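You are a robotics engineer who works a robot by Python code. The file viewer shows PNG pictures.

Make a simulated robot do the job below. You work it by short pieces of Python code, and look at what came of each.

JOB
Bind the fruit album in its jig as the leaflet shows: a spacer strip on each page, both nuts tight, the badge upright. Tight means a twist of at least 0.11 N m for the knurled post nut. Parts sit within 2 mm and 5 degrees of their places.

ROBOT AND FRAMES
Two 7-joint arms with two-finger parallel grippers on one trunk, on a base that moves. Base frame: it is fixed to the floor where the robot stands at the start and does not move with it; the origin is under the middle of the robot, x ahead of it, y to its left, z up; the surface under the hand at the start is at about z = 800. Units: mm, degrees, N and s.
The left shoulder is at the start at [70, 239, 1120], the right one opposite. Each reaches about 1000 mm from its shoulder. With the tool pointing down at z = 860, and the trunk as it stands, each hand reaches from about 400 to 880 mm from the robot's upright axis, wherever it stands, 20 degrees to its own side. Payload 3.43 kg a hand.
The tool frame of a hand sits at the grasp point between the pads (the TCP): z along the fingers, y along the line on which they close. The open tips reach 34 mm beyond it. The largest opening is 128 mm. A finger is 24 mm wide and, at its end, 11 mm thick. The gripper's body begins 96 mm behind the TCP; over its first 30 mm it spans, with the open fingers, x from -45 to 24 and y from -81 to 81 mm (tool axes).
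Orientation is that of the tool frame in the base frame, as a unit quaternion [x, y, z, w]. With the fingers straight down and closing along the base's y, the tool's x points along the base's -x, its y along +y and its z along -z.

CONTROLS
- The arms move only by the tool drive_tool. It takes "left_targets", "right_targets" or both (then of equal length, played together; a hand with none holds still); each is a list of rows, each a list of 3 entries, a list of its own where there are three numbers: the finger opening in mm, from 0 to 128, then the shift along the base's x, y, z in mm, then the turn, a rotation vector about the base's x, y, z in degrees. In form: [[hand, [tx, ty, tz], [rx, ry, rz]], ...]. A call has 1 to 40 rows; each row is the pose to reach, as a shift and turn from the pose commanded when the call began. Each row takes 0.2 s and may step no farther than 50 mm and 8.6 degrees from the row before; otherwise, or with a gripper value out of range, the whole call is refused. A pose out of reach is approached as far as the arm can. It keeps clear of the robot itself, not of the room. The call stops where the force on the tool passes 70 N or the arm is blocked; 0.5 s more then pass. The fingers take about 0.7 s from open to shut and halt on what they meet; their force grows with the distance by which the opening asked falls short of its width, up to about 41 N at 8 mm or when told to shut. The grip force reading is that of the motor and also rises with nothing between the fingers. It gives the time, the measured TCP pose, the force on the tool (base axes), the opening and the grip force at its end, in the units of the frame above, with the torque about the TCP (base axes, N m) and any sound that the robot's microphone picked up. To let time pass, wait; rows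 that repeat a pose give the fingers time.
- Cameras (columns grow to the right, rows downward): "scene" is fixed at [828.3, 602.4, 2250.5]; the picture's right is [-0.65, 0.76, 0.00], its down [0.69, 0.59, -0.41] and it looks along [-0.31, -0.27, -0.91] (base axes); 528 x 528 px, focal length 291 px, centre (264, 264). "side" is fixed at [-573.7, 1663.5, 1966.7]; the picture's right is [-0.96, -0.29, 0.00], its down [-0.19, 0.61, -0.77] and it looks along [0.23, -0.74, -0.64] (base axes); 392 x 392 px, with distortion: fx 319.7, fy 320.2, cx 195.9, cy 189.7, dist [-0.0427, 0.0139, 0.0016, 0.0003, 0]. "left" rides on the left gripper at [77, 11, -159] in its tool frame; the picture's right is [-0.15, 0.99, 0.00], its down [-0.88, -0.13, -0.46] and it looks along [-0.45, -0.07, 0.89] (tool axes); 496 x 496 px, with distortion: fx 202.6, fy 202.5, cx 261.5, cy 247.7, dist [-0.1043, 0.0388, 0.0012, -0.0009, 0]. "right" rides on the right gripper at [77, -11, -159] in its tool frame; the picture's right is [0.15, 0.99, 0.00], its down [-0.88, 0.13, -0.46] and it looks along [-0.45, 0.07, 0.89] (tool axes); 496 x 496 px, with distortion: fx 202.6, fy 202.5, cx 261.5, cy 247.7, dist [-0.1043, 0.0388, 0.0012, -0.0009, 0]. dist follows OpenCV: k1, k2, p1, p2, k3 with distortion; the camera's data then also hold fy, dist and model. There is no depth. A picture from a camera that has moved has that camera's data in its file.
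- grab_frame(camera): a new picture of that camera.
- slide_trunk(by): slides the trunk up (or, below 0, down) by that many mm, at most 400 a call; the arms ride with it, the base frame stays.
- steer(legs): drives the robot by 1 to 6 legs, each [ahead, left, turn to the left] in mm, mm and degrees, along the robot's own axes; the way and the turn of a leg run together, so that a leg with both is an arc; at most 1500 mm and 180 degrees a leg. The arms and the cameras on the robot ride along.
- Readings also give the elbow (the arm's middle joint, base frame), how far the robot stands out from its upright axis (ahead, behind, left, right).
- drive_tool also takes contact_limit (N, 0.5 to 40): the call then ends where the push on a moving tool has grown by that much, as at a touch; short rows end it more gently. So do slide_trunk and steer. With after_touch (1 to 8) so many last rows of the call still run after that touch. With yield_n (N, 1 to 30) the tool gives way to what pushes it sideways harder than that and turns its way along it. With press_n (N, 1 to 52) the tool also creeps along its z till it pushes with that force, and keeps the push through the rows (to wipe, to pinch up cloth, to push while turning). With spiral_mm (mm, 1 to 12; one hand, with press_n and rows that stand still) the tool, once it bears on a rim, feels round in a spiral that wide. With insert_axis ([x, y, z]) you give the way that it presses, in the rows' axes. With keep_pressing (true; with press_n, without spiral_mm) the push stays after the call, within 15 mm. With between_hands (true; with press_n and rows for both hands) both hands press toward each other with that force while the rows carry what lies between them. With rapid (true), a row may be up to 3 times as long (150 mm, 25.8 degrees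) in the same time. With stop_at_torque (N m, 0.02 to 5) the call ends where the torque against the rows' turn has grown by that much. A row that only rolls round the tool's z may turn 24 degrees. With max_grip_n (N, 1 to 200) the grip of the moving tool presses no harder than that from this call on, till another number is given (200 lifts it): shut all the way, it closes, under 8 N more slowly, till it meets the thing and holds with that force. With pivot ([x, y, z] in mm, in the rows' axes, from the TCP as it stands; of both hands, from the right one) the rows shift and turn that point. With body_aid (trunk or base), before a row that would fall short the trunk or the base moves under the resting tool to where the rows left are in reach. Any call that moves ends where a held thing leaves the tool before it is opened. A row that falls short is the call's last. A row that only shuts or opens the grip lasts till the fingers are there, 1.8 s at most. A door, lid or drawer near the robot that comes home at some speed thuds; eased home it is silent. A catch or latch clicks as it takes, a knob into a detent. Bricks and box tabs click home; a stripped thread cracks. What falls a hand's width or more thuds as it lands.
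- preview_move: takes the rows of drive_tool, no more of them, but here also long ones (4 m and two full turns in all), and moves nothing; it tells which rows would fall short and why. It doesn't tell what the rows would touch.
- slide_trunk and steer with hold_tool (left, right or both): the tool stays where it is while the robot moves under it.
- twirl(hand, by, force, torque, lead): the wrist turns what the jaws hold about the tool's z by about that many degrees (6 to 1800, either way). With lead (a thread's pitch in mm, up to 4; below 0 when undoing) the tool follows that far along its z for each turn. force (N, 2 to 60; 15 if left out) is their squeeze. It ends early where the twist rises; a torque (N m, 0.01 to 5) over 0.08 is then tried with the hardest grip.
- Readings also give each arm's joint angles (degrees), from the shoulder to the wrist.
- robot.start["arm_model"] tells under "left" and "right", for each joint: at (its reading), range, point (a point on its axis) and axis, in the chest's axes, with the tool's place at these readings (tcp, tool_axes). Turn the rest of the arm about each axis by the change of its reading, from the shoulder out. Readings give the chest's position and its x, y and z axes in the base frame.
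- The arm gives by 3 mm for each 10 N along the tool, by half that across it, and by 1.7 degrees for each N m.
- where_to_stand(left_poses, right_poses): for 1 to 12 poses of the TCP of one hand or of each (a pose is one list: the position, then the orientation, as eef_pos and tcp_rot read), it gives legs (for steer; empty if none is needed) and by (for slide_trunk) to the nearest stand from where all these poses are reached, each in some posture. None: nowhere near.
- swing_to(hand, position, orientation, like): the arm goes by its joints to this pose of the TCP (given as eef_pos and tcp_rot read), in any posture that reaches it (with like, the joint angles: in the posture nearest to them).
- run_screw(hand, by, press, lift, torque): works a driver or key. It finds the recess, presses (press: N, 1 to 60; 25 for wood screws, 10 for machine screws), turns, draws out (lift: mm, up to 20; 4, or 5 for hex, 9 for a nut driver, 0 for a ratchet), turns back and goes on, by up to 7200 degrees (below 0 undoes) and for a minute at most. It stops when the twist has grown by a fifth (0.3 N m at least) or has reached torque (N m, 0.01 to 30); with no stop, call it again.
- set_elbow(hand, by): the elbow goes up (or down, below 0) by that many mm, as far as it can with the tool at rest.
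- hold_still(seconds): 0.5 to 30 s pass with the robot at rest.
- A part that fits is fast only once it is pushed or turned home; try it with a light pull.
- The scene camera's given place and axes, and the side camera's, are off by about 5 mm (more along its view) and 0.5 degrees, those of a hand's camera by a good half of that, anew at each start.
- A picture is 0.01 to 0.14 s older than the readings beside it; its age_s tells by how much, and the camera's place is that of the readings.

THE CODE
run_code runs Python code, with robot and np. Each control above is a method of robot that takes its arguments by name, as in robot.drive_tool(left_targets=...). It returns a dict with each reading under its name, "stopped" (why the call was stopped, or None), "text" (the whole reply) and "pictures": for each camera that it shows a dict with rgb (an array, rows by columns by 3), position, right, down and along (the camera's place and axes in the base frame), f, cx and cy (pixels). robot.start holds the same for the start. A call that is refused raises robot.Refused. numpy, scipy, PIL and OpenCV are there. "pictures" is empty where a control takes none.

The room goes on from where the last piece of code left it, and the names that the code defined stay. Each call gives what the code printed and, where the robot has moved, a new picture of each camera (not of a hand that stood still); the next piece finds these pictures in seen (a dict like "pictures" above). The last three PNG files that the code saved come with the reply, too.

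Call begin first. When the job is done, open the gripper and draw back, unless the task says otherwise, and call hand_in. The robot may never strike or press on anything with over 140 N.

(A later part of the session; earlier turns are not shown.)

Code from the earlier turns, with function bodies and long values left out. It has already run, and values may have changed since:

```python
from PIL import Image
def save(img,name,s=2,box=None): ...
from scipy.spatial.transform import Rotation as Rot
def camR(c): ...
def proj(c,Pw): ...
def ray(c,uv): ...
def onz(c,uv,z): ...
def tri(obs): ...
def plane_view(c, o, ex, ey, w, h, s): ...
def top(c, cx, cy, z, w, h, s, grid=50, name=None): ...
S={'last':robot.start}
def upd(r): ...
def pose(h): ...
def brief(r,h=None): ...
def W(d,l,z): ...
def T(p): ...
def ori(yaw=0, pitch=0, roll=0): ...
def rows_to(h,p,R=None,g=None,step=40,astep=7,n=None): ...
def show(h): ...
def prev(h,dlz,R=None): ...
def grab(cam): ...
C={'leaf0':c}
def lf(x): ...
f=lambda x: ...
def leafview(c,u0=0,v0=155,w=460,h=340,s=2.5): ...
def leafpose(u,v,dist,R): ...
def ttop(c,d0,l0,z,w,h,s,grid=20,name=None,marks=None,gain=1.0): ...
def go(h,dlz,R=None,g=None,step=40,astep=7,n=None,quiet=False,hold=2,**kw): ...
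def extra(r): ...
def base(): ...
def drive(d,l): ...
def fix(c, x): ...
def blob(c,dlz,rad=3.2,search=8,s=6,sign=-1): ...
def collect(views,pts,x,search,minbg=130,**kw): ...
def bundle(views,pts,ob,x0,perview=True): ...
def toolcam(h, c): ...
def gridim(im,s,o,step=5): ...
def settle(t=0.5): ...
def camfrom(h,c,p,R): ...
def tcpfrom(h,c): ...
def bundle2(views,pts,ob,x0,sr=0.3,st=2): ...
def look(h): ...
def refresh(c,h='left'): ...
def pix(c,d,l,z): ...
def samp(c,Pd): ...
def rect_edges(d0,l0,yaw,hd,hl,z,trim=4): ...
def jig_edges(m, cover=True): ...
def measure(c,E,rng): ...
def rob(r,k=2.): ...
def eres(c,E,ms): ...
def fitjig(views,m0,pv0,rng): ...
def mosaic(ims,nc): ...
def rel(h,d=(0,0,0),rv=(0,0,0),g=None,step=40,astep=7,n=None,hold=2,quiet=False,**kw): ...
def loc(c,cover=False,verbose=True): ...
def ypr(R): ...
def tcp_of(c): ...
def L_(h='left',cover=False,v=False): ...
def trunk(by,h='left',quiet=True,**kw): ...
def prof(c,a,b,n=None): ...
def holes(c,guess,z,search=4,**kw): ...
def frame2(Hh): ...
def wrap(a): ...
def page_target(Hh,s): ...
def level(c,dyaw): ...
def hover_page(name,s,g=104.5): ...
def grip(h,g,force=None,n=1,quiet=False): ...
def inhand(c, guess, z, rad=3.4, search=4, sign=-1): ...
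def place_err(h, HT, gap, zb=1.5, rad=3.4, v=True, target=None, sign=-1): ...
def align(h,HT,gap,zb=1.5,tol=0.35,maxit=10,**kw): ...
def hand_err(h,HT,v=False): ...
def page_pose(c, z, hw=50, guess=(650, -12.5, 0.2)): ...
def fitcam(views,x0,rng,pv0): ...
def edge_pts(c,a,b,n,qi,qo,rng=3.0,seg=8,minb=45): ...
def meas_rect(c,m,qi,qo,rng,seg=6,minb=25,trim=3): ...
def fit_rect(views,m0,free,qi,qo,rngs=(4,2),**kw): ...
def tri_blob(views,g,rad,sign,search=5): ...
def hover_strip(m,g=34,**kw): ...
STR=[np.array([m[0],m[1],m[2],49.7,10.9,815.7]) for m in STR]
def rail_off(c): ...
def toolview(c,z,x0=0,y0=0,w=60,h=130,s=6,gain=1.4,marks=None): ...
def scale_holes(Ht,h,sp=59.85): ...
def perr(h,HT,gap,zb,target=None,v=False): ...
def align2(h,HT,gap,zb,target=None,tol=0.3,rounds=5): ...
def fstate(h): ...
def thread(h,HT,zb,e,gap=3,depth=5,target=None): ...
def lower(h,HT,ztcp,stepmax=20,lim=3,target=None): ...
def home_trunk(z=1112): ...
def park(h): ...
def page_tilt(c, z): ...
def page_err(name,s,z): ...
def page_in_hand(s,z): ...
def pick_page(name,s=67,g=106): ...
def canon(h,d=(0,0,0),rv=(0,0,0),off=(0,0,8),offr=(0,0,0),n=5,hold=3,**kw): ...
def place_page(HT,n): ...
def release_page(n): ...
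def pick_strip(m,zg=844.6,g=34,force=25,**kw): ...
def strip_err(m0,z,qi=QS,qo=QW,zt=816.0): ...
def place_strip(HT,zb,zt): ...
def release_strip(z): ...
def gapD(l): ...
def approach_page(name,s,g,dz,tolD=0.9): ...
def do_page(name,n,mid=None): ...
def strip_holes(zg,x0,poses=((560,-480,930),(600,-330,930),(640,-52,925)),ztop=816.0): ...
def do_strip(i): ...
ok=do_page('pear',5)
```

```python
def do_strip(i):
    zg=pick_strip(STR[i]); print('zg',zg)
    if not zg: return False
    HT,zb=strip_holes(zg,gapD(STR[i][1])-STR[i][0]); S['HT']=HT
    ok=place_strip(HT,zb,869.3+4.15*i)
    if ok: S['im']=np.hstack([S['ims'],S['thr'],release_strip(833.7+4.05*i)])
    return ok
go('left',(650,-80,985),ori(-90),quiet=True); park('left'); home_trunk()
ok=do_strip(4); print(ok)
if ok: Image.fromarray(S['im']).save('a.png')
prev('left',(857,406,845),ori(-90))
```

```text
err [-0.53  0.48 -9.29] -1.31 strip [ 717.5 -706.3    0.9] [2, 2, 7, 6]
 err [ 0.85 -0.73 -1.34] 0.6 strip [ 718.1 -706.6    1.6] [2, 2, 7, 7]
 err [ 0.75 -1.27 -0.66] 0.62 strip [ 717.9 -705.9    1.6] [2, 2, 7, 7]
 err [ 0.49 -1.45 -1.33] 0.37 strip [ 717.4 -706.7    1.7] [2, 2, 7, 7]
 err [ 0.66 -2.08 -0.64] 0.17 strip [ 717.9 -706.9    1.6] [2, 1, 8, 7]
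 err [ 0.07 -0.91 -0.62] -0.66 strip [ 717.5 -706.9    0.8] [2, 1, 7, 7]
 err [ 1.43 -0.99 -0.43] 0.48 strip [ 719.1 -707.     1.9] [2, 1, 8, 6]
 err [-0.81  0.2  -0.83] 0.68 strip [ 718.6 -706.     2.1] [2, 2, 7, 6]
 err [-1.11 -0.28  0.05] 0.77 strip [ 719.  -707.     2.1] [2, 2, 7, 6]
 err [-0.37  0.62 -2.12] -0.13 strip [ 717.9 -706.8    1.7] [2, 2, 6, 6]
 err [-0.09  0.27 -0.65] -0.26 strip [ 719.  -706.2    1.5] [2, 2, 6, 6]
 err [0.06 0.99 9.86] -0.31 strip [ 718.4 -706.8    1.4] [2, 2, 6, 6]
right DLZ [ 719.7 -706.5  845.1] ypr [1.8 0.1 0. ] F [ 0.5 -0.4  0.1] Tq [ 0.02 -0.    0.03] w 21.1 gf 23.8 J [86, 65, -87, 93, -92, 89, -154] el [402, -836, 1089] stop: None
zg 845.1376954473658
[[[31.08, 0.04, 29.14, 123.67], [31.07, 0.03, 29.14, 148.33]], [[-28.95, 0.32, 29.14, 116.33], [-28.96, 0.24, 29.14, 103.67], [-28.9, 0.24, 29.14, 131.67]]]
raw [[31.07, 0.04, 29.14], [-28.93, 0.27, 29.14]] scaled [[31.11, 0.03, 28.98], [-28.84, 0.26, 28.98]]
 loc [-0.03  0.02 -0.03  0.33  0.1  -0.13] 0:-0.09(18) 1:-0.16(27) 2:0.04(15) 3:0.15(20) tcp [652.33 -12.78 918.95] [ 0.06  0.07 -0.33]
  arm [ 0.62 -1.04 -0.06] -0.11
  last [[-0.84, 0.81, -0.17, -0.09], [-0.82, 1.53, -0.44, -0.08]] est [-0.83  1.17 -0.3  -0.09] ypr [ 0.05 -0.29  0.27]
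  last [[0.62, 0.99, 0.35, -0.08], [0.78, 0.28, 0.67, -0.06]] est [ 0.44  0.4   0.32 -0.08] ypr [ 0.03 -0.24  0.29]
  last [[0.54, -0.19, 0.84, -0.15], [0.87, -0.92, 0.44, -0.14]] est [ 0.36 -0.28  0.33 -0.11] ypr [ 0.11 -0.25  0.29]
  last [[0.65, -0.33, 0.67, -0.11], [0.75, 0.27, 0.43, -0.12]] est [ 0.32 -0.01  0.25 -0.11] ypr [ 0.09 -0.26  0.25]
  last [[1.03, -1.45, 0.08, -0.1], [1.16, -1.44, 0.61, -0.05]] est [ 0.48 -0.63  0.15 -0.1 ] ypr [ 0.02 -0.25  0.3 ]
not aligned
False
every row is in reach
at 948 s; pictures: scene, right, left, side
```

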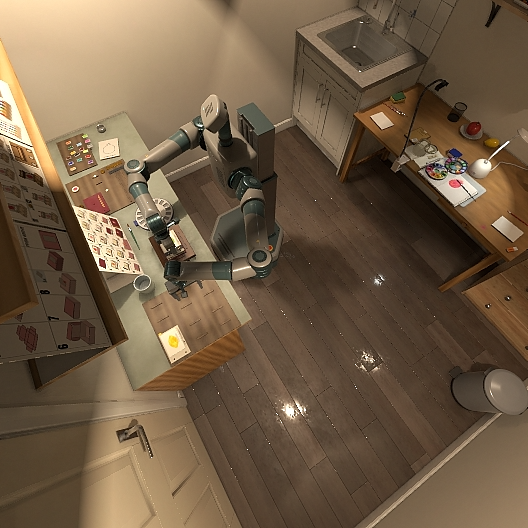

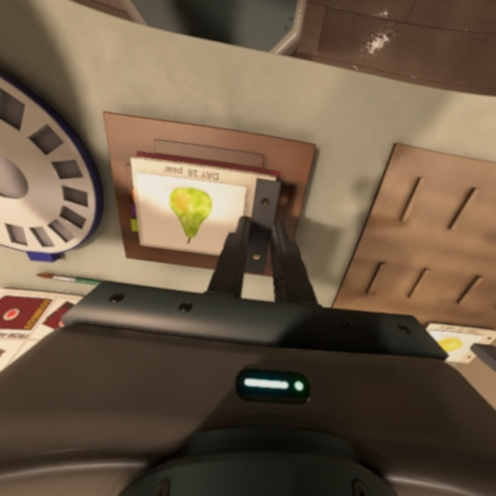

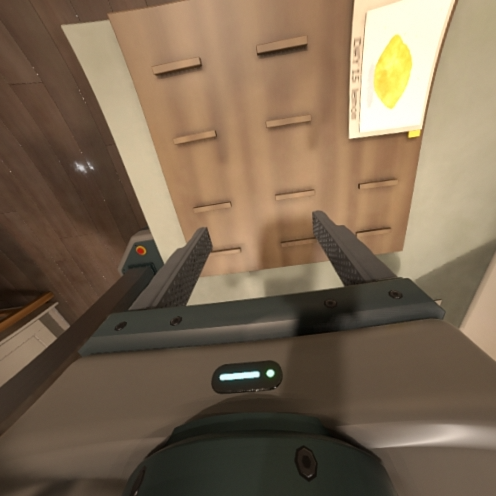

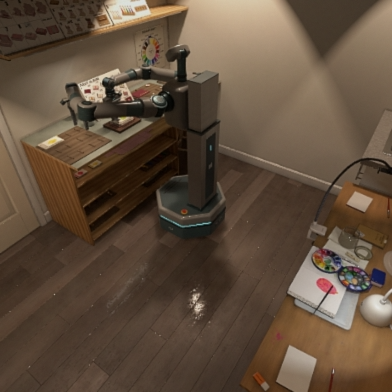

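```python
def align2(h,HT,gap,zb,target=None,tol=0.42,rounds=14,yawtol=0.35):
    f=lambda v=False:perr(h,HT,gap,zb,target,v)
    e,dy,c,mid=f(True)
    pv_=lambda:list(map(float,W(*mid)-c['tcp']))
    if np.linalg.norm(e)>3:
        rel(h,e+[0,0,2],level(c,dy),n=5,quiet=True,pivot=pv_()); e,dy,c,mid=f(); print('  arm',e.round(2),round(dy,2))
    rel(h,e*0.8,level(c,dy)*0.7,n=4,quiet=True,pivot=pv_())
    hist=[]; cum=np.zeros(4); log=[]
    for k in range(rounds):
        for by in (1.5,-1.5):
            trunk(by,h); e,dy,c,mid=f(); e_=e+[0,0,by if by>0 else 0]; hist.append(np.append(e_,dy)+cum)
        w=np.array([0.7**((len(hist)-1-i)//2) for i in range(len(hist))])
        est=np.average(hist,0,w)-cum; last=np.mean(hist[-2:],0)-cum; log.append(last[:2].round(2).tolist())
        if np.hypot(*last[:2])<tol and abs(last[3])<yawtol and np.hypot(*e[:2])<1.4*tol:
            print('  tries',log,'dyaw',last[3].round(2),'ypr',ypr(c['R']).round(2)); return e,dy,c,True
        cor=est*[1,1,1,1 if abs(est[3])>0.25 else 0]*(0.7 if k==0 else 1)
        rel(h,cor[:3],(0,0,cor[3]),n=4,quiet=True,pivot=pv_()); cum+=cor
    print('  tries',log); return e,dy,c,False
HT=S['HT']; zb=1.8; i=4
e,dy,c,ok=align2('right',HT,3,zb)
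if ok: ok,c=thread('right',HT,zb,e)
if ok:
    S['thr']=toolview(c,HT[0,2],w=40,s=4); zt=869.3+4.15*i
    c=lower('right',HT,zt,lim=4)
    if T(c['tcp'])[2]>zt+2: c=lower('right',HT,zt,lim=4)
    if T(c['tcp'])[2]<zt+2: Image.fromarray(np.hstack([S['thr'],release_strip(833.7+4.05*i)])).save('a.png')
```

```text
loc [-0.01  0.01 -0.04  0.02 -0.38  0.03] 0:-0.03(22) 1:-0.07(27) 2:0.12(14) 3:0.11(21) tcp [650.09 -11.36 909.18] [ 0.03 -0.25  0.3 ]
  tries [[0.13, -0.97], [0.53, -0.05], [0.65, -0.3], [0.61, 0.14], [0.7, -0.15], [0.68, -0.5], [0.24, -0.61], [-0.39, 0.35], [-0.61, 0.14], [-0.81, 0.33], [-0.04, -0.03]] dyaw -0.05 ypr [0.03 0.13 0.03]
  in [0.7  0.01 5.05] -0.17 F [-0.5 -0.1  0.2] Tq [-0.02  0.03 -0.03] w 21.1
  e [ 0.29 -0.16] -0.18 tcpz 901.71 F [ 0.4 -0.2  0.1] Tq [-0.01 -0.01  0.03] w 21.1
  e [0.26 0.24] -0.13 tcpz 886.34 F [-0.5  0.5  1.1] Tq [-0.03  0.01  0.  ] w 21.1
 loc [-0.01  0.01 -0.02  0.06 -0.28 -0.45] 0:-0.04(19) 1:-0.05(27) 2:-0.01(19) 3:0.11(21) tcp [660.57 -39.   931.24] [-0.39 -0.01 -0.25]
at 998 s; pictures: scene, right, left, side, a.png
```

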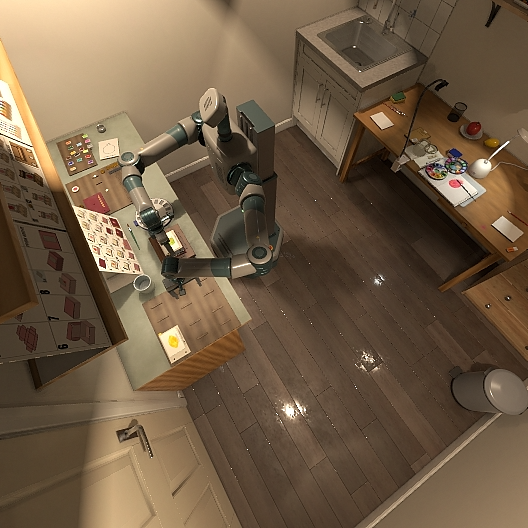

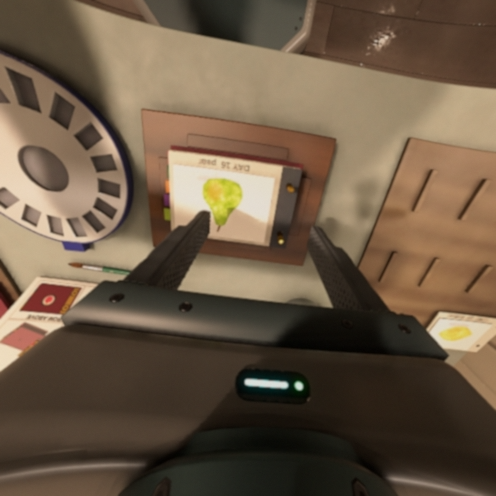

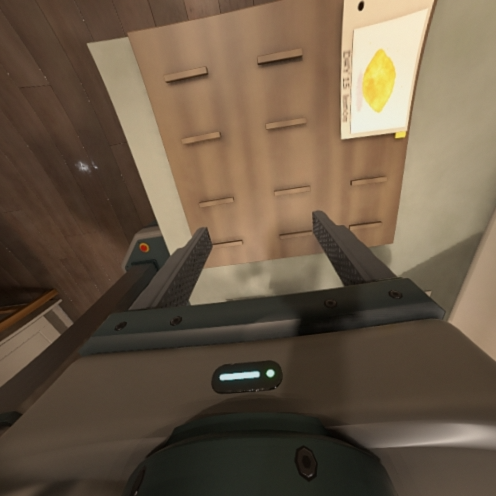

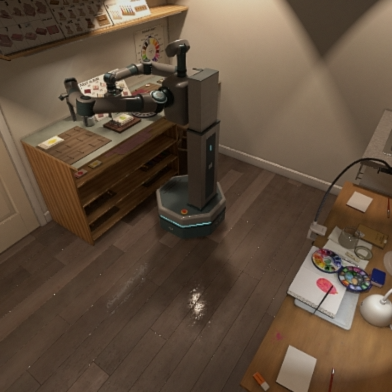

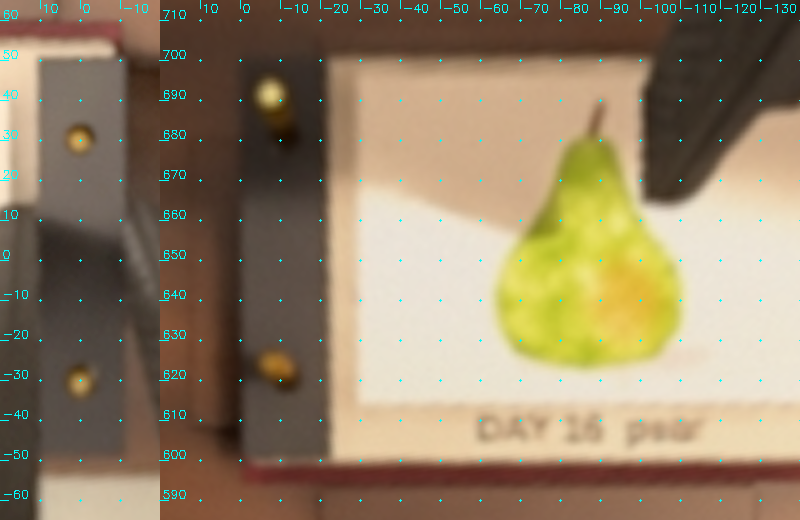

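```python
go('right',(660,-60,985),ori(0),quiet=True); park('right'); home_trunk()
drive(125,-120)
ok=do_page('lem',6,mid=lambda:drive(125,-220)); print(ok)
if ok: Image.fromarray(S['im']).save('a.png')
```

```text
base [ 125.7 -118.2   -0.3] None
 err [  1.31  -2.52 -11.83] 0.08 pr [ 0.21 -0.14] z 868.4 869.2
 err [ 1.27 -0.49 -1.01] 0.06 pr [-0.25  0.05] z 857.8 858.2
 err [ 1.45 -0.54  0.65] 0.1 pr [-0.24  0.05] z 855.7 857.0
 err [ 0.76 -0.16 -1.23] 0.11 pr [-0.28  0.04] z 858.0 858.4
 err [ 0.35  0.11 -0.06] 0.09 pr [-0.33  0.14] z 857.2 856.9
 err [ 0.83 -0.12 12.92] 0.1 pr [-0.3   0.07] z 844.2 844.0
  HT [[67.22, -29.63], [66.93, 30.29]] z by spacing 27.07 widths [99.7 99.8] F [-0.4  0.4  0.8] Tq [ 0.04 -0.03  0.01] w 98.9 23.3
  HT [[67.18, -29.59], [66.88, 30.3]] z by spacing 27.15 widths [99.8 99.8] F [ 0.2 -0.1 -0.2] Tq [0.04 0.   0.02] w 98.9 23.4
base [ 126.3 -223.1   -0.2] None
  HT [[67.09, -29.46], [66.81, 30.38]] z by spacing 27.3 widths [99.5 99.9] F [ 0.2 -0.2 -0.3] Tq [-0.04 -0.    0.02] w 98.9 22.7
 loc [ 0.   -0.03  0.   -0.65 -0.02 -0.22] 0:0.01(19) 1:-0.04(22) 2:-0.04(21) 3:-0.55(3) tcp [647.14 -77.42 922.46] [-89.6    0.03   0.3 ]
  arm [-1.62  0.58 -3.97] 0.1
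  tries [[-2.07, -0.28], [-1.43, 0.04], [0.19, 0.09]] dyaw 0.05 ypr [-89.6   -0.24  -0.16]
  in [ 0.14 -0.22  4.83] 0.32 F [ 0.9 -0.2  0.4] Tq [-0.   -0.03 -0.09] w 98.9
  e [ 0.19 -0.24] 0.33 tcpz 900.34 F [ 0.9 -0.6  0.2] Tq [-0.02 -0.07 -0.09] w 98.9
left DLZ [650.  -80.1 892.9] ypr [-89.6   0.2  -0.1] F [-0.2 -0.6 -1.1] Tq [-0.01  0.01  0.04] w 98.9 gf 22.6 J [108, 35, -108, 117, -80, 76, 169] el [548, 238, 1207] stop: the force on the tool changed by as much as was asked; the commanded pose is now the measured one
  stop e [ 0.2  -0.57] 0.07 tcpz 894.64 F [-0.   0.5 -0.5] Tq [-0.02 -0.03  0.  ] w 98.9
  e [ 0.15 -0.43] 0.08 tcpz 894.75 F [ 0.1  0.2 -0.3] Tq [-0.03  0.01 -0.02] w 98.9
  e [-0.12 -0.6 ] 0.02 tcpz 884.84 F [ 0.  -0.2 -0.1] Tq [-0.01  0.02  0.01] w 98.9
widths [99.2 98.2]
 loc [ 0.    0.03  0.01  0.56 -0.07 -0.36] 0:0.02(19) 1:0.00(22) 2:-0.02(21) 3:-0.04(21) tcp [649.55 -79.36 937.05] [-89.56  -0.03  -0.13]
centre D 650.08 width 99.87 yaw [0.55 0.43]
True
at 1059 s; pictures: scene, right, left, side, a.png
```

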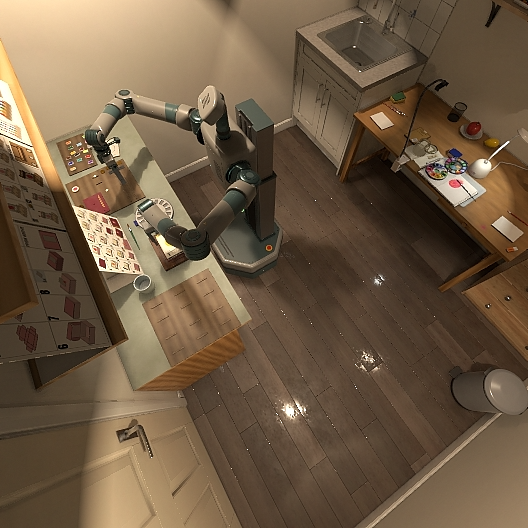

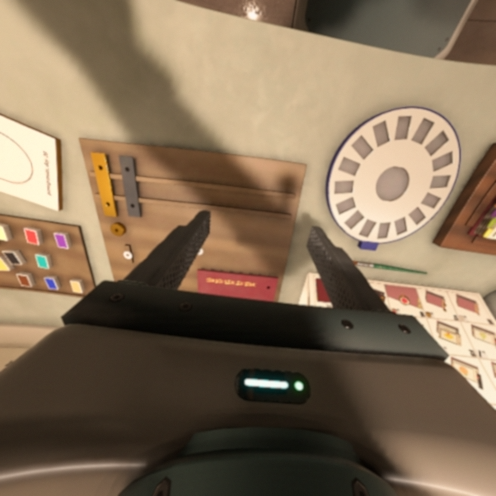

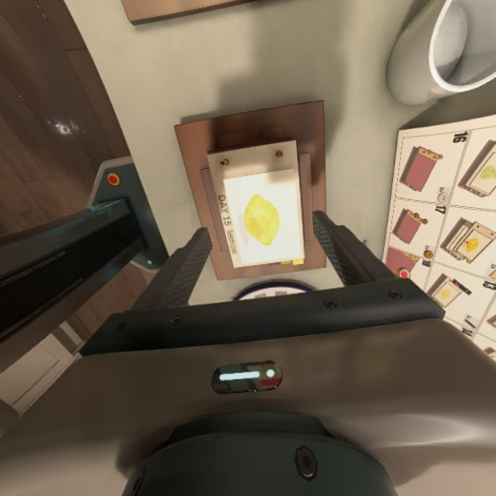

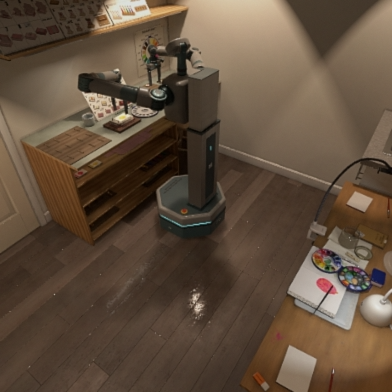

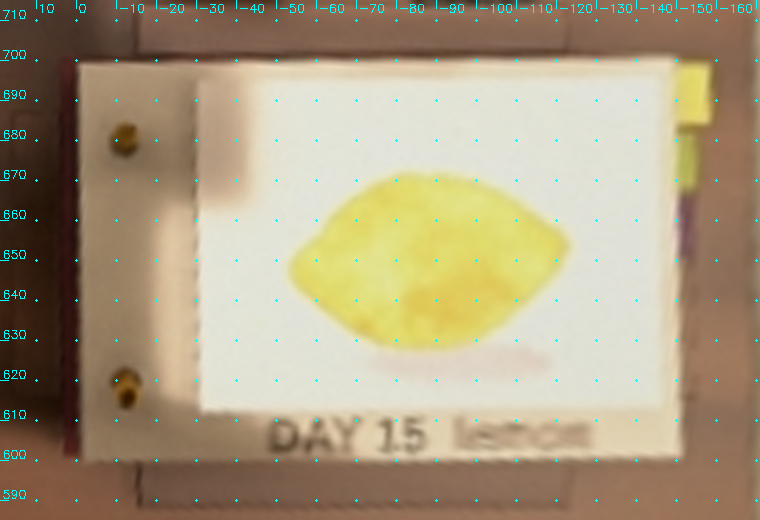

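```python
def do_strip(i):
    zg=pick_strip(STR[i]); print('zg',zg)
    if not zg: return False
    HT,zb=strip_holes(zg,gapD(STR[i][1])-STR[i][0]); S['HT']=HT
    ok=place_strip(HT,zb,869.5+4.43*i)
    if ok: S['im']=np.hstack([S['ims'],S['thr'],release_strip(834+4.43*i)])
    return ok
go('left',(650,-80,985),ori(-90),quiet=True); go('left',(620,330,1000),ori(-90),quiet=True); home_trunk()
drive(125,-265)
ok=do_strip(5); print(ok)
if ok: Image.fromarray(S['im']).save('a.png')
```

```text
base [ 120.1 -266.1   -0.1] None
 err [ -2.43   3.32 -10.82] 0.05 strip [ 717.3 -762.1    1.8] [2, 6, 7]
 err [ 0.7  -0.94 -0.99] -0.97 strip [ 718.3 -760.6    0.9] [2, 6, 5]
 err [ 0.8  -0.61  0.07] -1.41 strip [ 718.3 -760.6    0.4] [2, 5, 5]
 err [ 1.46 -0.44 -0.9 ] -0.23 strip [ 718.7 -760.9    1.1] [2, 1, 6, 5]
 err [ 0.08 -0.61  0.86] -0.07 strip [ 716.9 -760.4    1.2] [2, 6, 4]
 err [-0.04 -1.   -1.74] -0.1 strip [ 717.7 -760.8    1.3] [2, 1, 6, 6]
 err [ 0.28 -0.61 -0.23] 0.85 strip [ 717.5 -761.3    2.2] [1, 5, 6]
 err [ 0.26  0.19 -2.64] -0.01 strip [ 718.5 -760.7    1.4] [2, 6, 5]
 err [0.19 0.24 0.38] -0.21 strip [ 717.7 -760.9    1.2] [2, 5, 6]
 err [-0.1  -0.02  9.75] 0.55 strip [ 717.5 -761.8    2. ] [2, 5, 5]
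right DLZ [ 720.2 -761.2  844.7] ypr [ 1.4 -0.2  0.1] F [ 0.7  0.4 -0.6] Tq [-0.01 -0.06 -0.02] w 21.0 gf 23.9 J [87, 66, -88, 92, -91, 89, -155] el [400, -880, 1088] stop: None
zg 845.2468540390879
[[[32.64, -0.01, 29.25, 123.67], [32.37, -0.01, 29.25, 126.0]], [[-27.4, 0.28, 29.25, 92.33], [-27.89, 0.23, 29.25, 103.33], [-27.42, 0.2, 29.25, 126.0]]]
raw [[32.51, -0.01, 29.25], [-27.56, 0.23, 29.25]] scaled [[32.57, -0.02, 28.99], [-27.41, 0.21, 28.99]]
 loc [-0.03  0.   -0.02 -0.17  0.02 -0.04] 0:-0.19(18) 1:-0.06(27) 2:0.18(15) 3:0.08(21) tcp [653.94 -12.65 919.7 ] [ 0.6   0.19 -0.13]
  arm [-0.91  1.95 -0.35] -0.12
  tries [[-0.45, 0.16], [-0.46, -0.21], [-0.04, 0.38]] dyaw -0.17 ypr [ 0.13 -0.33  0.11]
  in [-0.37  0.38  5.53] -0.12 F [-0.2 -0.1  0.1] Tq [-0.02  0.05  0.  ] w 21.0
  e [-0.14  0.35] -0.13 tcpz 901.39 F [-0.2 -0.1 -0. ] Tq [ 0.01  0.03 -0.04] w 21.0
right DLZ [654.1 -13.3 894.1] ypr [ 0.1 -0.5  0. ] F [-0.9 -0.7  1.4] Tq [-0.02 -0.02  0.01] w 21.0 gf 24.1 J [94, -16, -89, 69, -86, 91, -94] el [594, -351, 1123] stop: the force on the tool changed by as much as was asked; the commanded pose is now the measured one
  stop e [-0.69  0.32] -0.14 tcpz 894.64 F [-1.7 -0.6  0.6] Tq [0. 0. 0.] w 21.0
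  e [-0.79  0.34] -0.14 tcpz 894.59 F [-1.  -0.4  0.9] Tq [-0.02 -0.03 -0.01] w 21.0
  e [-0.46  0.21] -0.14 tcpz 892.31 F [ 0.1 -0.3  0.1] Tq [0.   0.02 0.  ] w 21.0
  e [-0.03  0.29] -0.13 tcpz 890.97 F [-0.5  0.1  0.5] Tq [-0.01 -0.03  0.  ] w 21.0
 loc [ 0.01  0.02 -0.02  0.23 -0.65  0.05] 0:-0.00(19) 1:-0.05(27) 2:-0.00(19) 3:0.19(21) tcp [658.88 -39.74 934.51] [0.05 0.23 0.15]
True
at 1132 s; pictures: scene, right, left, side, a.png
```

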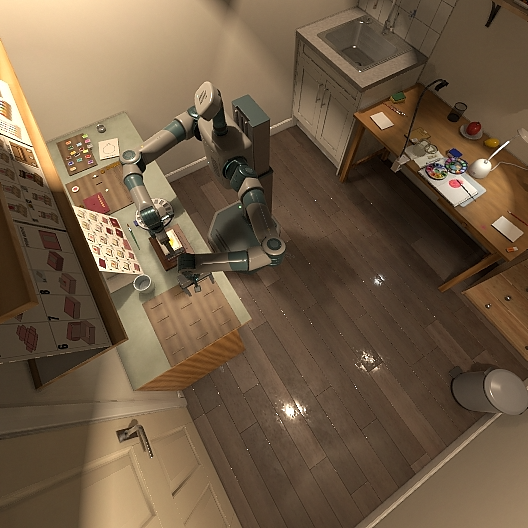

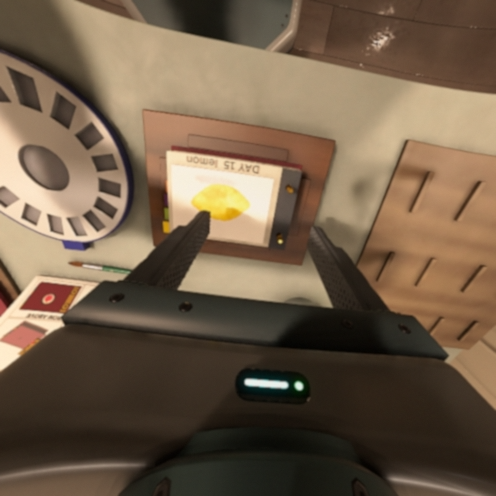

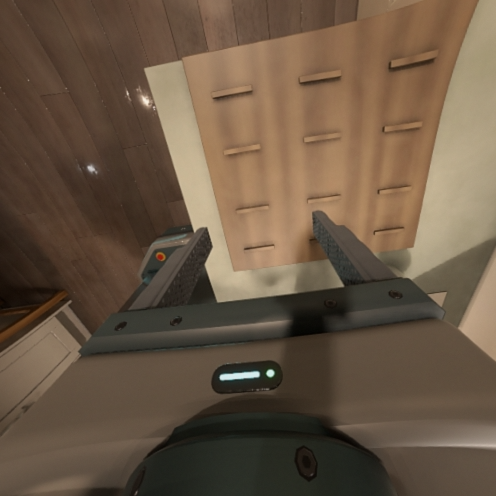

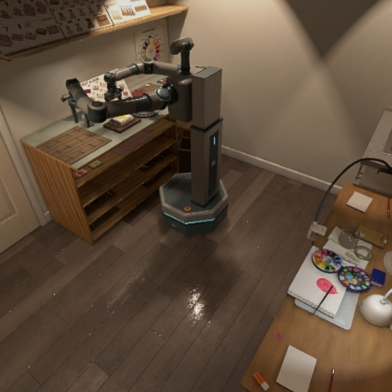

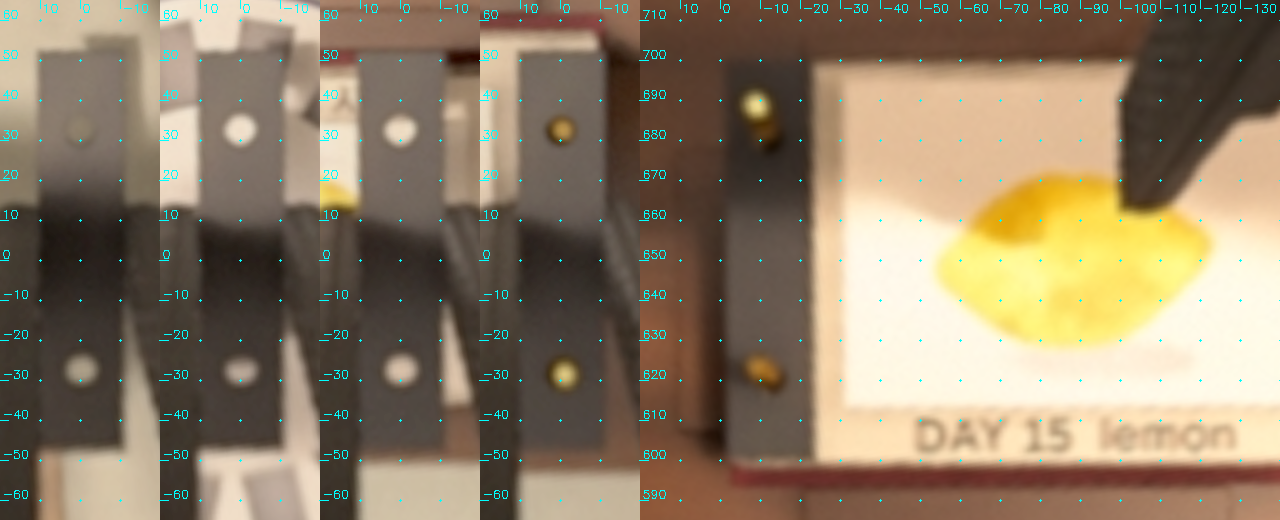

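```python
go('right',(660,-60,985),ori(0),quiet=True); park('right'); home_trunk()
def sideview(name,z0=850):
    R=ori(-100,58)
    go('left',(640,100,980),ori(-100,20),g=128,quiet=True)
    go('left',(640,-86,960),R,quiet=True)
    go('left',(640,-90,905),R,contact_limit=5,quiet=True); settle()
    c=look('left'); C[name]=c
    im=plane_view(c,W(650,-1.5,z0),W(-1,0,0),W(0,0,-1),130,70,9)
    go('left',(640,-86,975),R,quiet=True)
    return gridim(im,9,(0,0),10)
Image.fromarray(sideview('side1')).save('a.png')
go('left',(620,250,1000),ori(-100,0),quiet=True)
```

```text
at 1149 s; pictures: scene, right, left, side, a.png
```

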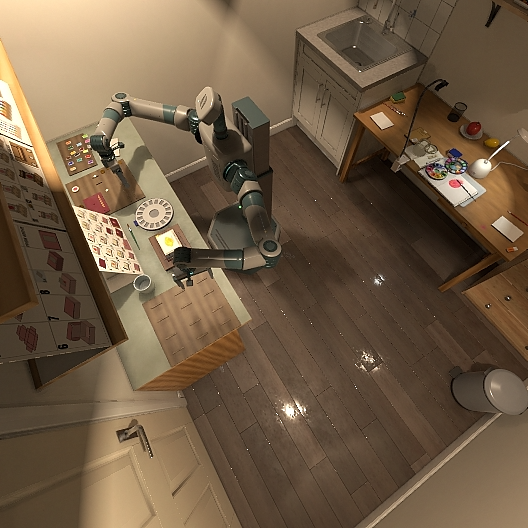

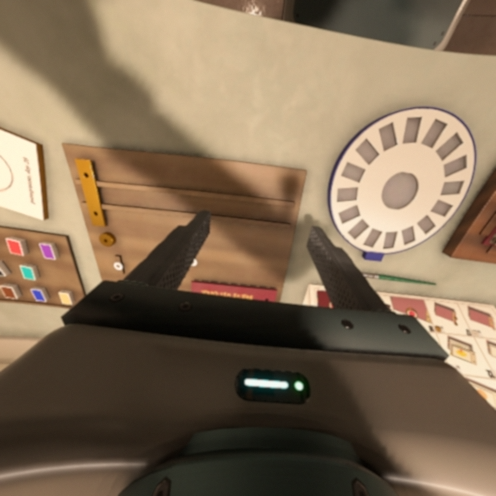

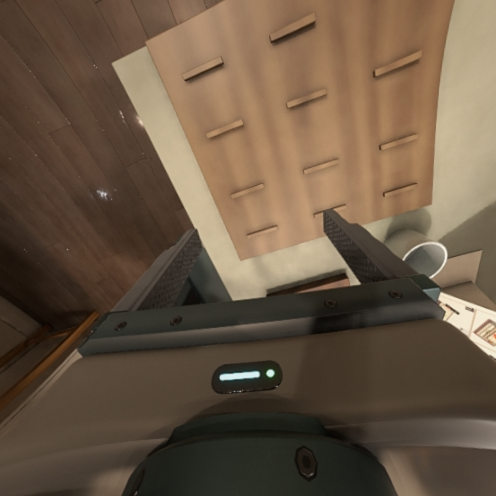

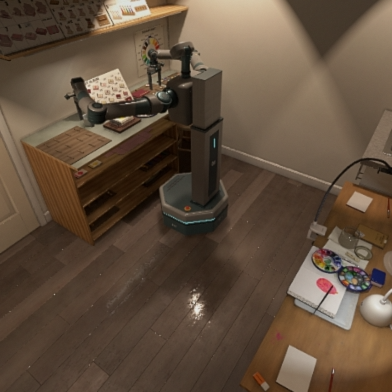

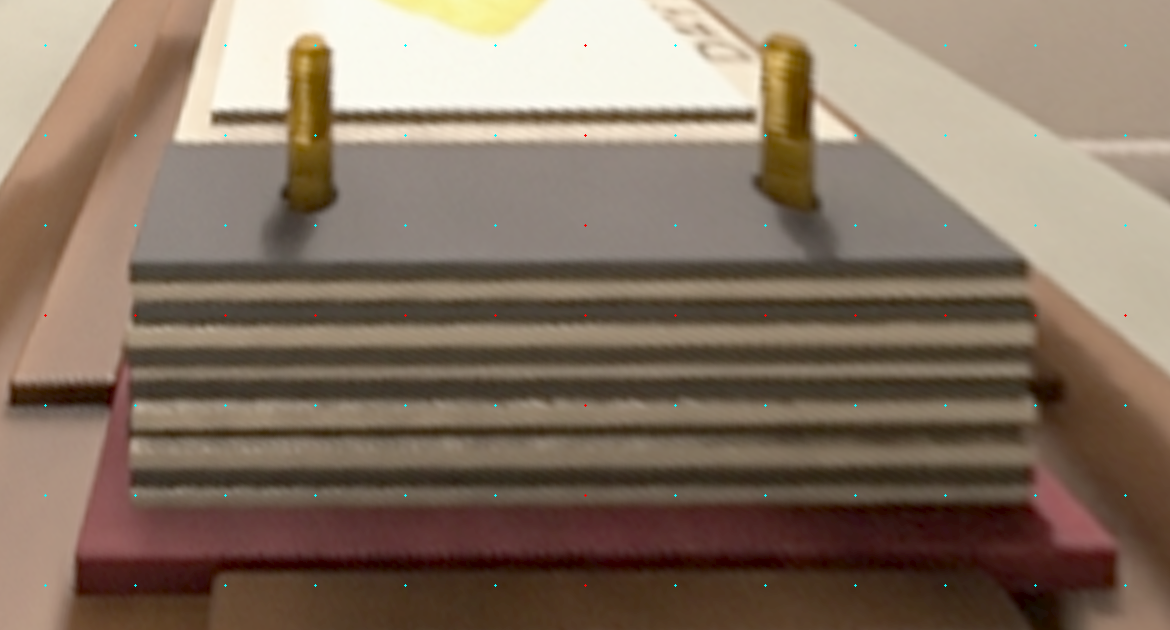

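```python
drive(135,-330)
FV=[]
for dlz,o in [((880,-620,930),(0,0)),((900,-760,930),(-30,0)),((915,-600,930),(-90,0)),((900,-700,930),(-90,0))]:
    go('right',dlz,ori(*o),quiet=True); settle(); FV.append(look('right')); show('right')
go('right',(850,-650,950),ori(-20,20),quiet=True)
go('right',(900,-600,930),ori(0,50),quiet=True)
go('right',(920,-600,880),ori(0,50),quiet=True,contact_limit=5); settle(); FV.append(look('right')); show('right')
go('right',(860,-620,960),ori(0,20),quiet=True)
ttop(FV[2],920,-600,818,280,200,4,grid=10,name='a.png')
save(FV[-1]['rgb'][::-1,::-1],'b.png',3,(60,200,440,460))
```

```text
base [ 141.2 -327.5    0.3] None
right DLZ [ 881.  -618.7  931.8] ypr [ 0.1 -0.   0. ] F [-0.9  0.8 -0.5] Tq [-0.01 -0.01  0.  ] w 100.0 gf 0.0 J [92, 34, -86, 68, -90, 96, -146] el [584, -780, 1135] stop: None
right DLZ [ 899.8 -759.9  927.3] ypr [-30.    0.   -0.1] F [ 0.3  0.7 -0.3] Tq [-0.01 -0.01  0.04] w 100.0 gf 0.1 J [92, 39, -86, 53, -92, 96, -136] el [563, -813, 1135] stop: None
right DLZ [ 914.6 -599.4  929.1] ypr [-90.1   0.   -0.2] F [-0.4  0.3 -0.1] Tq [-0.01  0.03  0.01] w 100.0 gf 0.0 J [92, 28, -86, 58, -91, 95, -60] el [601, -739, 1138] stop: None
right DLZ [ 900.1 -699.7  933.6] ypr [-90.1   0.   -0.2] F [-0.7  0.2  0.3] Tq [-0.03  0.    0.05] w 100.0 gf 0.1 J [93, 37, -86, 59, -91, 96, -68] el [574, -795, 1137] stop: None
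right DLZ [ 919.2 -597.   880. ] ypr [-0.2 49.9  0.1] F [ 0.1  1.5 -1. ] Tq [0.01 0.   0.03] w 100.0 gf 0.1 J [83, 47, -93, 103, -144, 60, -107] el [520, -859, 1079] stop: None
at 1169 s; pictures: scene, right, left, side, a.png, b.png
```

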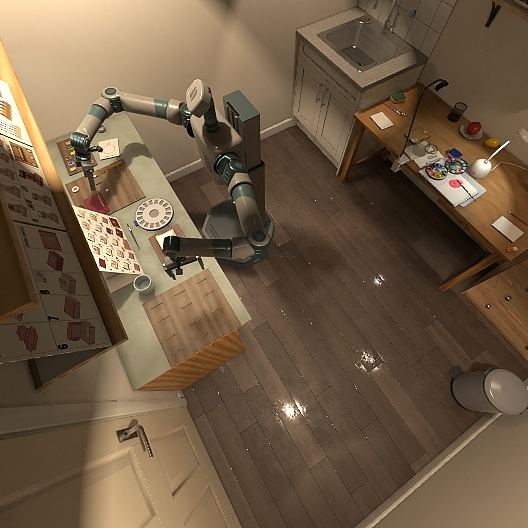

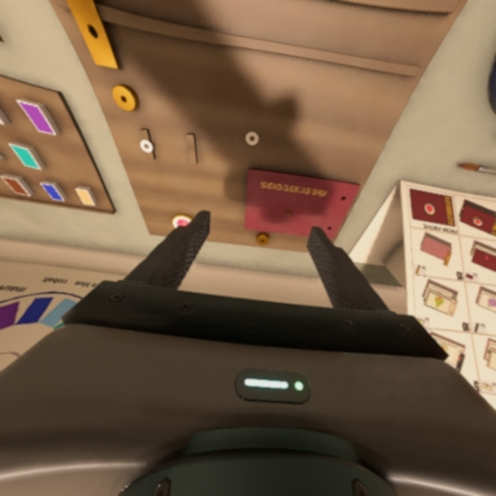

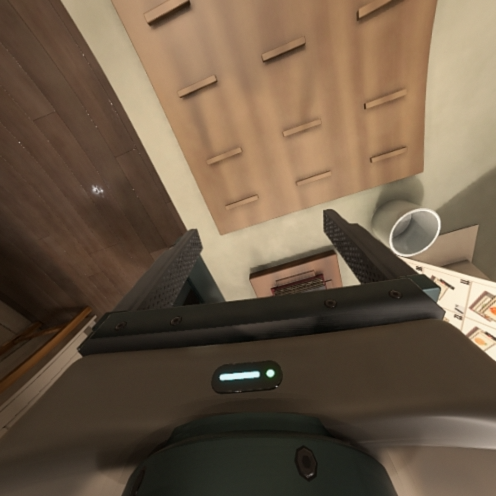

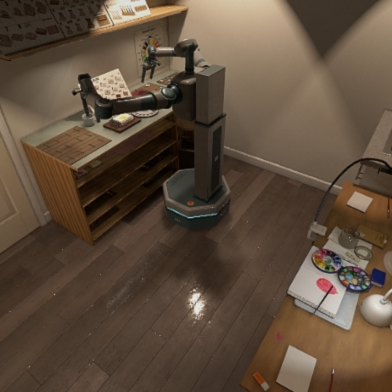

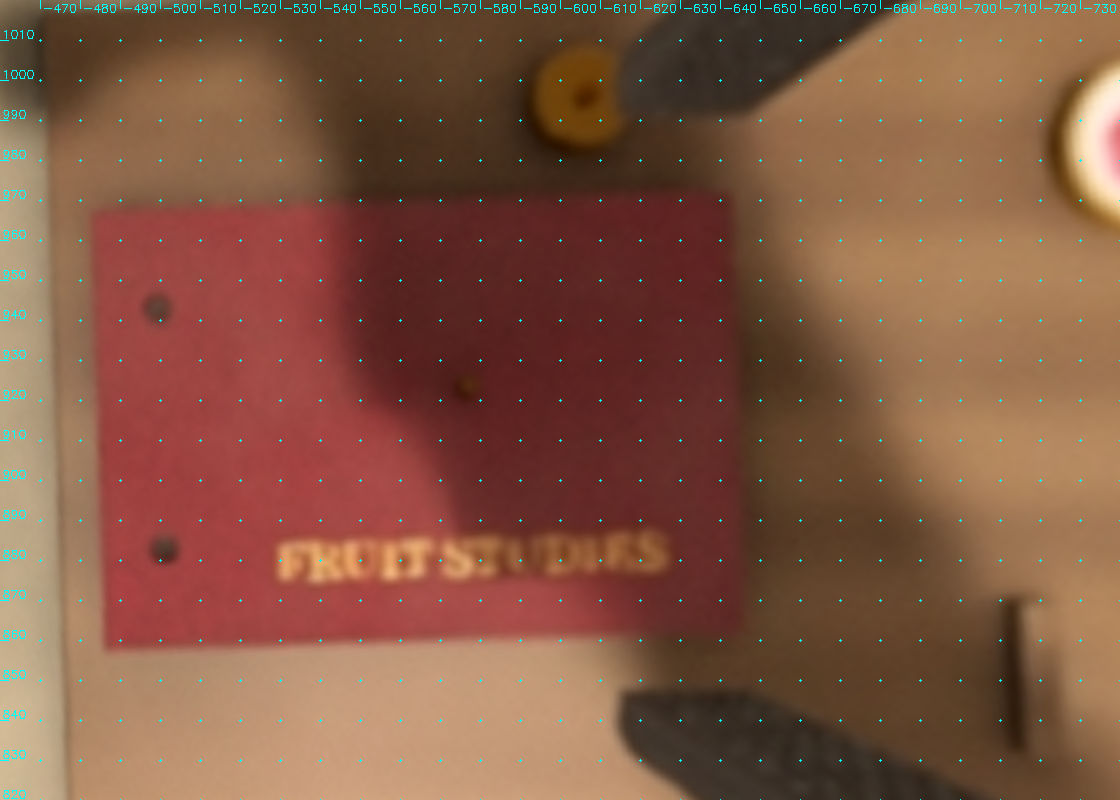

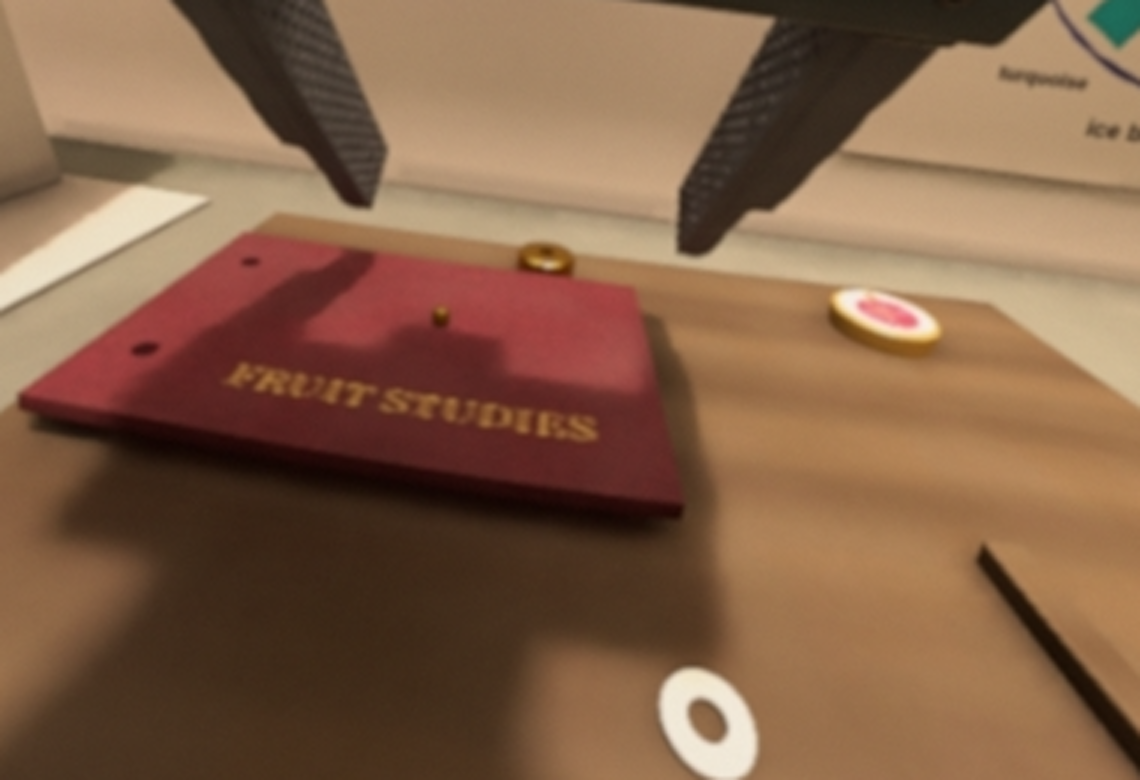

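```python
QC2,QW2=(0.3,0.6),(0.1,0.29)
CV,MS=fit_rect(FV[:4],[914.5,-565,1.8,55,80,818],range(6),QC2,QW2,rngs=(3,2),minb=20); print(CV.round(2),[[len(u) for k,u in ms] for ms in MS])
def local(m,p):
    return Rot.from_euler('z',-m[2],degrees=True).apply([p[0]-m[0],p[1]-m[1],0])[:2].round(2)
for g in ((882.5,-501,818),(942.5,-499,818)):
    ob_=[]
    for c in FV:
        cc=dict(c); cc.pop('f32',None); cc['rgb']=np.repeat(c['rgb'][...,:1],3,2)
        b=blob(cc,g,rad=3.4,search=4)
        if b and b['con']>20: ob_.append((c,b['uv'])); print(b['p'].round(2),round(b['con']),round(b['r'],2))
    p,e=tri(ob_); print('hole',T(p).round(2),local(CV,T(p)))
c=FV[-1]
a=gridim(plane_view(c,W(CV[0]-55,-565,815),W(0.03,-1,0),W(0,0,-1),180,30,6.5),6.5,(0,0),5)
b=gridim(plane_view(c,W(923,-576,820),W(0.03,-1,0),W(0,0,-1),30,30,13),13,(0,0),5)
d=gridim(plane_view(c,W(996,-606,815),W(0.03,-1,0),W(0,0,-1),40,39,10),10,(0,0),5)
f_=gridim(plane_view(c,W(984,-754,815),W(-0.5,-0.866,0),W(0,0,-1),58.5,60,6.5),6.5,(0,0),5)
row=np.hstack([b,d,f_[:390,:380]])
Image.fromarray(np.vstack([a[:,:1170],row[:,:1170]])).save('a.png')
```

```text
[ 914.95 -564.63    1.74   55.8    80.76  816.08] [[19, 25, 10, 17], [25, 25, 17], [25, 25, 17, 17], [25, 24, 17]]
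[ 881.85 -501.3   818.  ] 69 3.2
[ 882.4  -499.94  818.  ] 103 3.23
[ 882.47 -501.06  818.  ] 78 3.35
[ 882.38 -500.58  818.  ] 97 3.3
[ 884.15 -500.23  818.  ] 78 3.29
hole [ 882.25 -501.33  819.17] [-30.76  64.26]
[ 942.74 -497.89  818.  ] 90 3.19
[ 942.86 -499.28  818.  ] 59 3.51
[ 942.57 -498.46  818.  ] 95 3.24
[ 945.12 -498.23  818.  ] 57 3.46
hole [ 942.36 -499.39  819.53] [29.39 64.37]
at 1169 s; pictures: a.png
```

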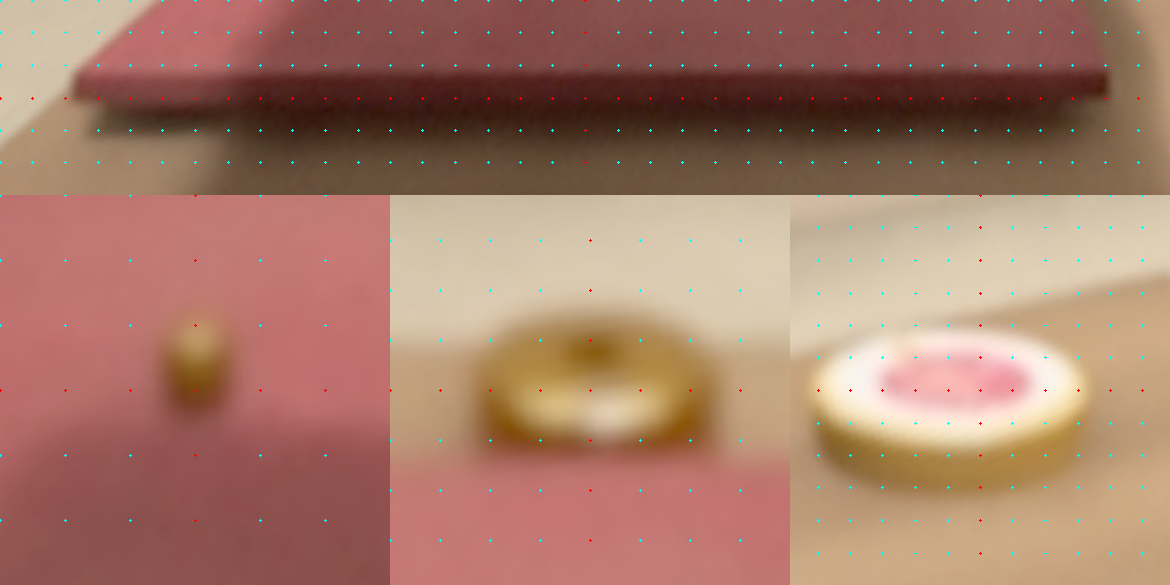

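```python
CV=np.array([914.6,-564.8,1.75,55.2,80.2,818.3])
def cover_err(z):
    settle(); c=look('right'); m,MS=fit_rect([c],CV,[0,1,2],QC2,QW2,rngs=(3.5,2),minb=20); p=T(c['tcp']); a=ypr(c['R'])
    e=np.array([m[0]-p[0],m[1]-1-p[1],z-p[2]]); dy=wrap(m[2]-90-a[0])
    print(' err',e.round(2),dy.round(2),'cover',m[:3].round(1),[len(u) for k,u in MS[0]],a[1:].round(2)); return e,dy,c
go('right',(870,-640,950),ori(-88.25),g=120,quiet=True)
go('right',(914.6,-600,900),ori(-88.25),quiet=True)
go('right',(914.6,-566,866),ori(-88.25),contact_limit=4); rel('right',(0,0,-2),n=4,quiet=True)
e,dy,c=cover_err(858); rel('right',e,level(c,dy),n=4,quiet=True)
for i in range(4):
    trunk(1.5,'right'); trunk(-1.5,'right'); e,dy,c=cover_err(858)
    if abs(e[0])<0.8 and abs(e[1])<1.5 and abs(dy)<0.4: break
    rel('right',e*0.6,level(c,dy)*0.6,n=4,quiet=True)
r=trunk(-13.5+e[2],'right',contact_limit=2.5); e,dy,c=cover_err(858); zg=858-e[2]
def red(c):
    cc=dict(c); cc.pop('f32',None); cc['rgb']=np.repeat(c['rgb'][...,:1],3,2); return cc
def cover_in_hand(z):
    settle(); c=look('right'); B,cc=inhand(red(c),[(65,-30),(65,30)],z); HT=np.array([b['t'] for b in B])
    print('  HT',HT[:,:2].round(2).tolist(),[round(b['con']) for b in B],'z by spacing',scale_holes(HT,'right',60)[0,2].round(2),fstate('right'),S['last']['right_gripper_force']); return HT,c
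if not r['stopped']:
    grip('right',100,30,n=3); cover_in_hand(zg-818.3)
    trunk(13.5,'right'); HT,c=cover_in_hand(zg-818.3)
```

```text
right DLZ [ 913.1 -565.3  863.4] ypr [-88.3   0.    0.3] F [-0.  -0.2  0.4] Tq [ 0.03 -0.    0.  ] w 120.4 gf 0.1 J [90, 26, -92, 60, -89, 88, -58] el [610, -723, 1117] stop: None
 err [ 1.25 -0.44 -7.01] -0.29 cover [ 915.9 -564.2    1.5] [25, 25, 17, 17] [0.07 0.33]
 err [-0.83  0.22  0.67] 0.12 cover [ 914.8 -564.3    1.6] [25, 25, 17, 17] [0.21 0.03]
 err [-0.38  0.16 -0.17] 0.14 cover [ 915.2 -565.     1.6] [25, 25, 17, 17] [0.22 0.02]
 err [-0.2  -0.1  13.55] 0.09 cover [ 915.3 -564.8    1.6] [25, 25, 17, 17] [0.22 0.03]
right DLZ [ 915.5 -565.7  844.3] ypr [-88.6   0.   -0.2] F [ 0.3 -1.   0.2] Tq [-0.06  0.01  0.01] w 109.0 gf 24.9 J [90, 26, -94, 58, -88, 87, -59] el [611, -721, 1099] stop: None
  HT [[65.22, -30.64], [65.33, 30.32]] [101, 66] z by spacing 23.27 F [0.1 0.  0.3] Tq [-0.04 -0.02 -0.02] w 109.0 25.4
  HT [[65.35, -30.34], [65.58, 30.18]] [135, 119] z by spacing 24.59 F [ 0.1  0.1 -0.5] Tq [-0.01  0.03  0.03] w 109.0 24.7
at 1190 s; pictures: scene, right, side
```

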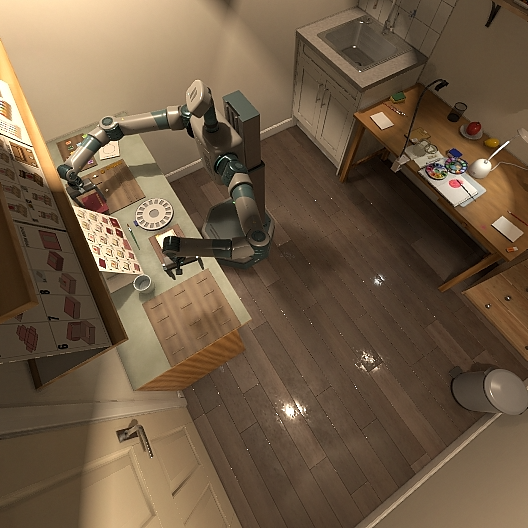

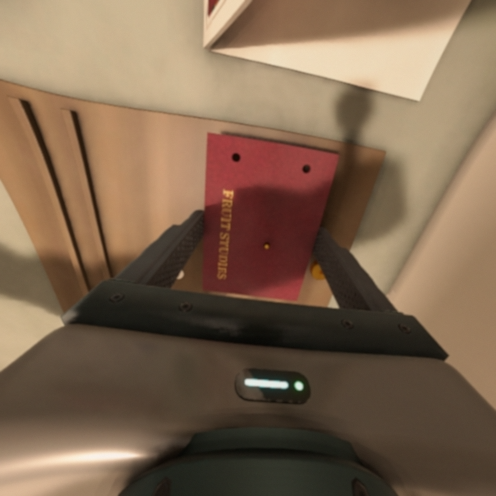

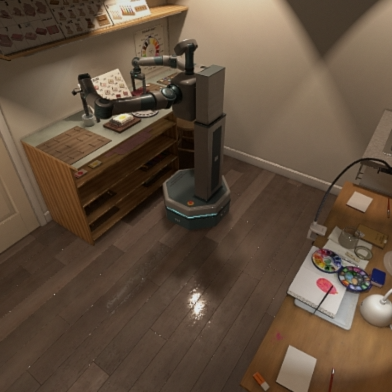

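```python
zc=25.5
r=go('right',(905,-575,885),ori(-88.5),step=8,quiet=True)
r=go('right',(690,-570,935),ori(-89.8),step=15,quiet=True)
go('left',(580,300,1020),ori(-100),quiet=True)
drive(130,-250)
r=go('right',(650,-78,925),ori(-89.8),step=15)
HT,c=cover_in_hand(zc); Image.fromarray(toolview(c,zc,x0=20,w=130,h=140,s=4)).save('a.png')
```

```text
base [ 127.2 -254.6   -0.2] None
right DLZ [649.  -75.4 925.9] ypr [-90.    0.2   0.1] F [-0.7  0.1  0. ] Tq [0.03 0.02 0.01] w 109.0 gf 24.8 J [95, -6, -90, 85, -85, 90, 1] el [618, -415, 1163] stop: None
  HT [[65.41, -30.28], [65.71, 30.25]] [65, 68] z by spacing 23.91 F [-0.2 -0.2 -0.5] Tq [-0.01  0.01  0.  ] w 109.0 24.7
at 1206 s; pictures: scene, right, left, side, a.png
```

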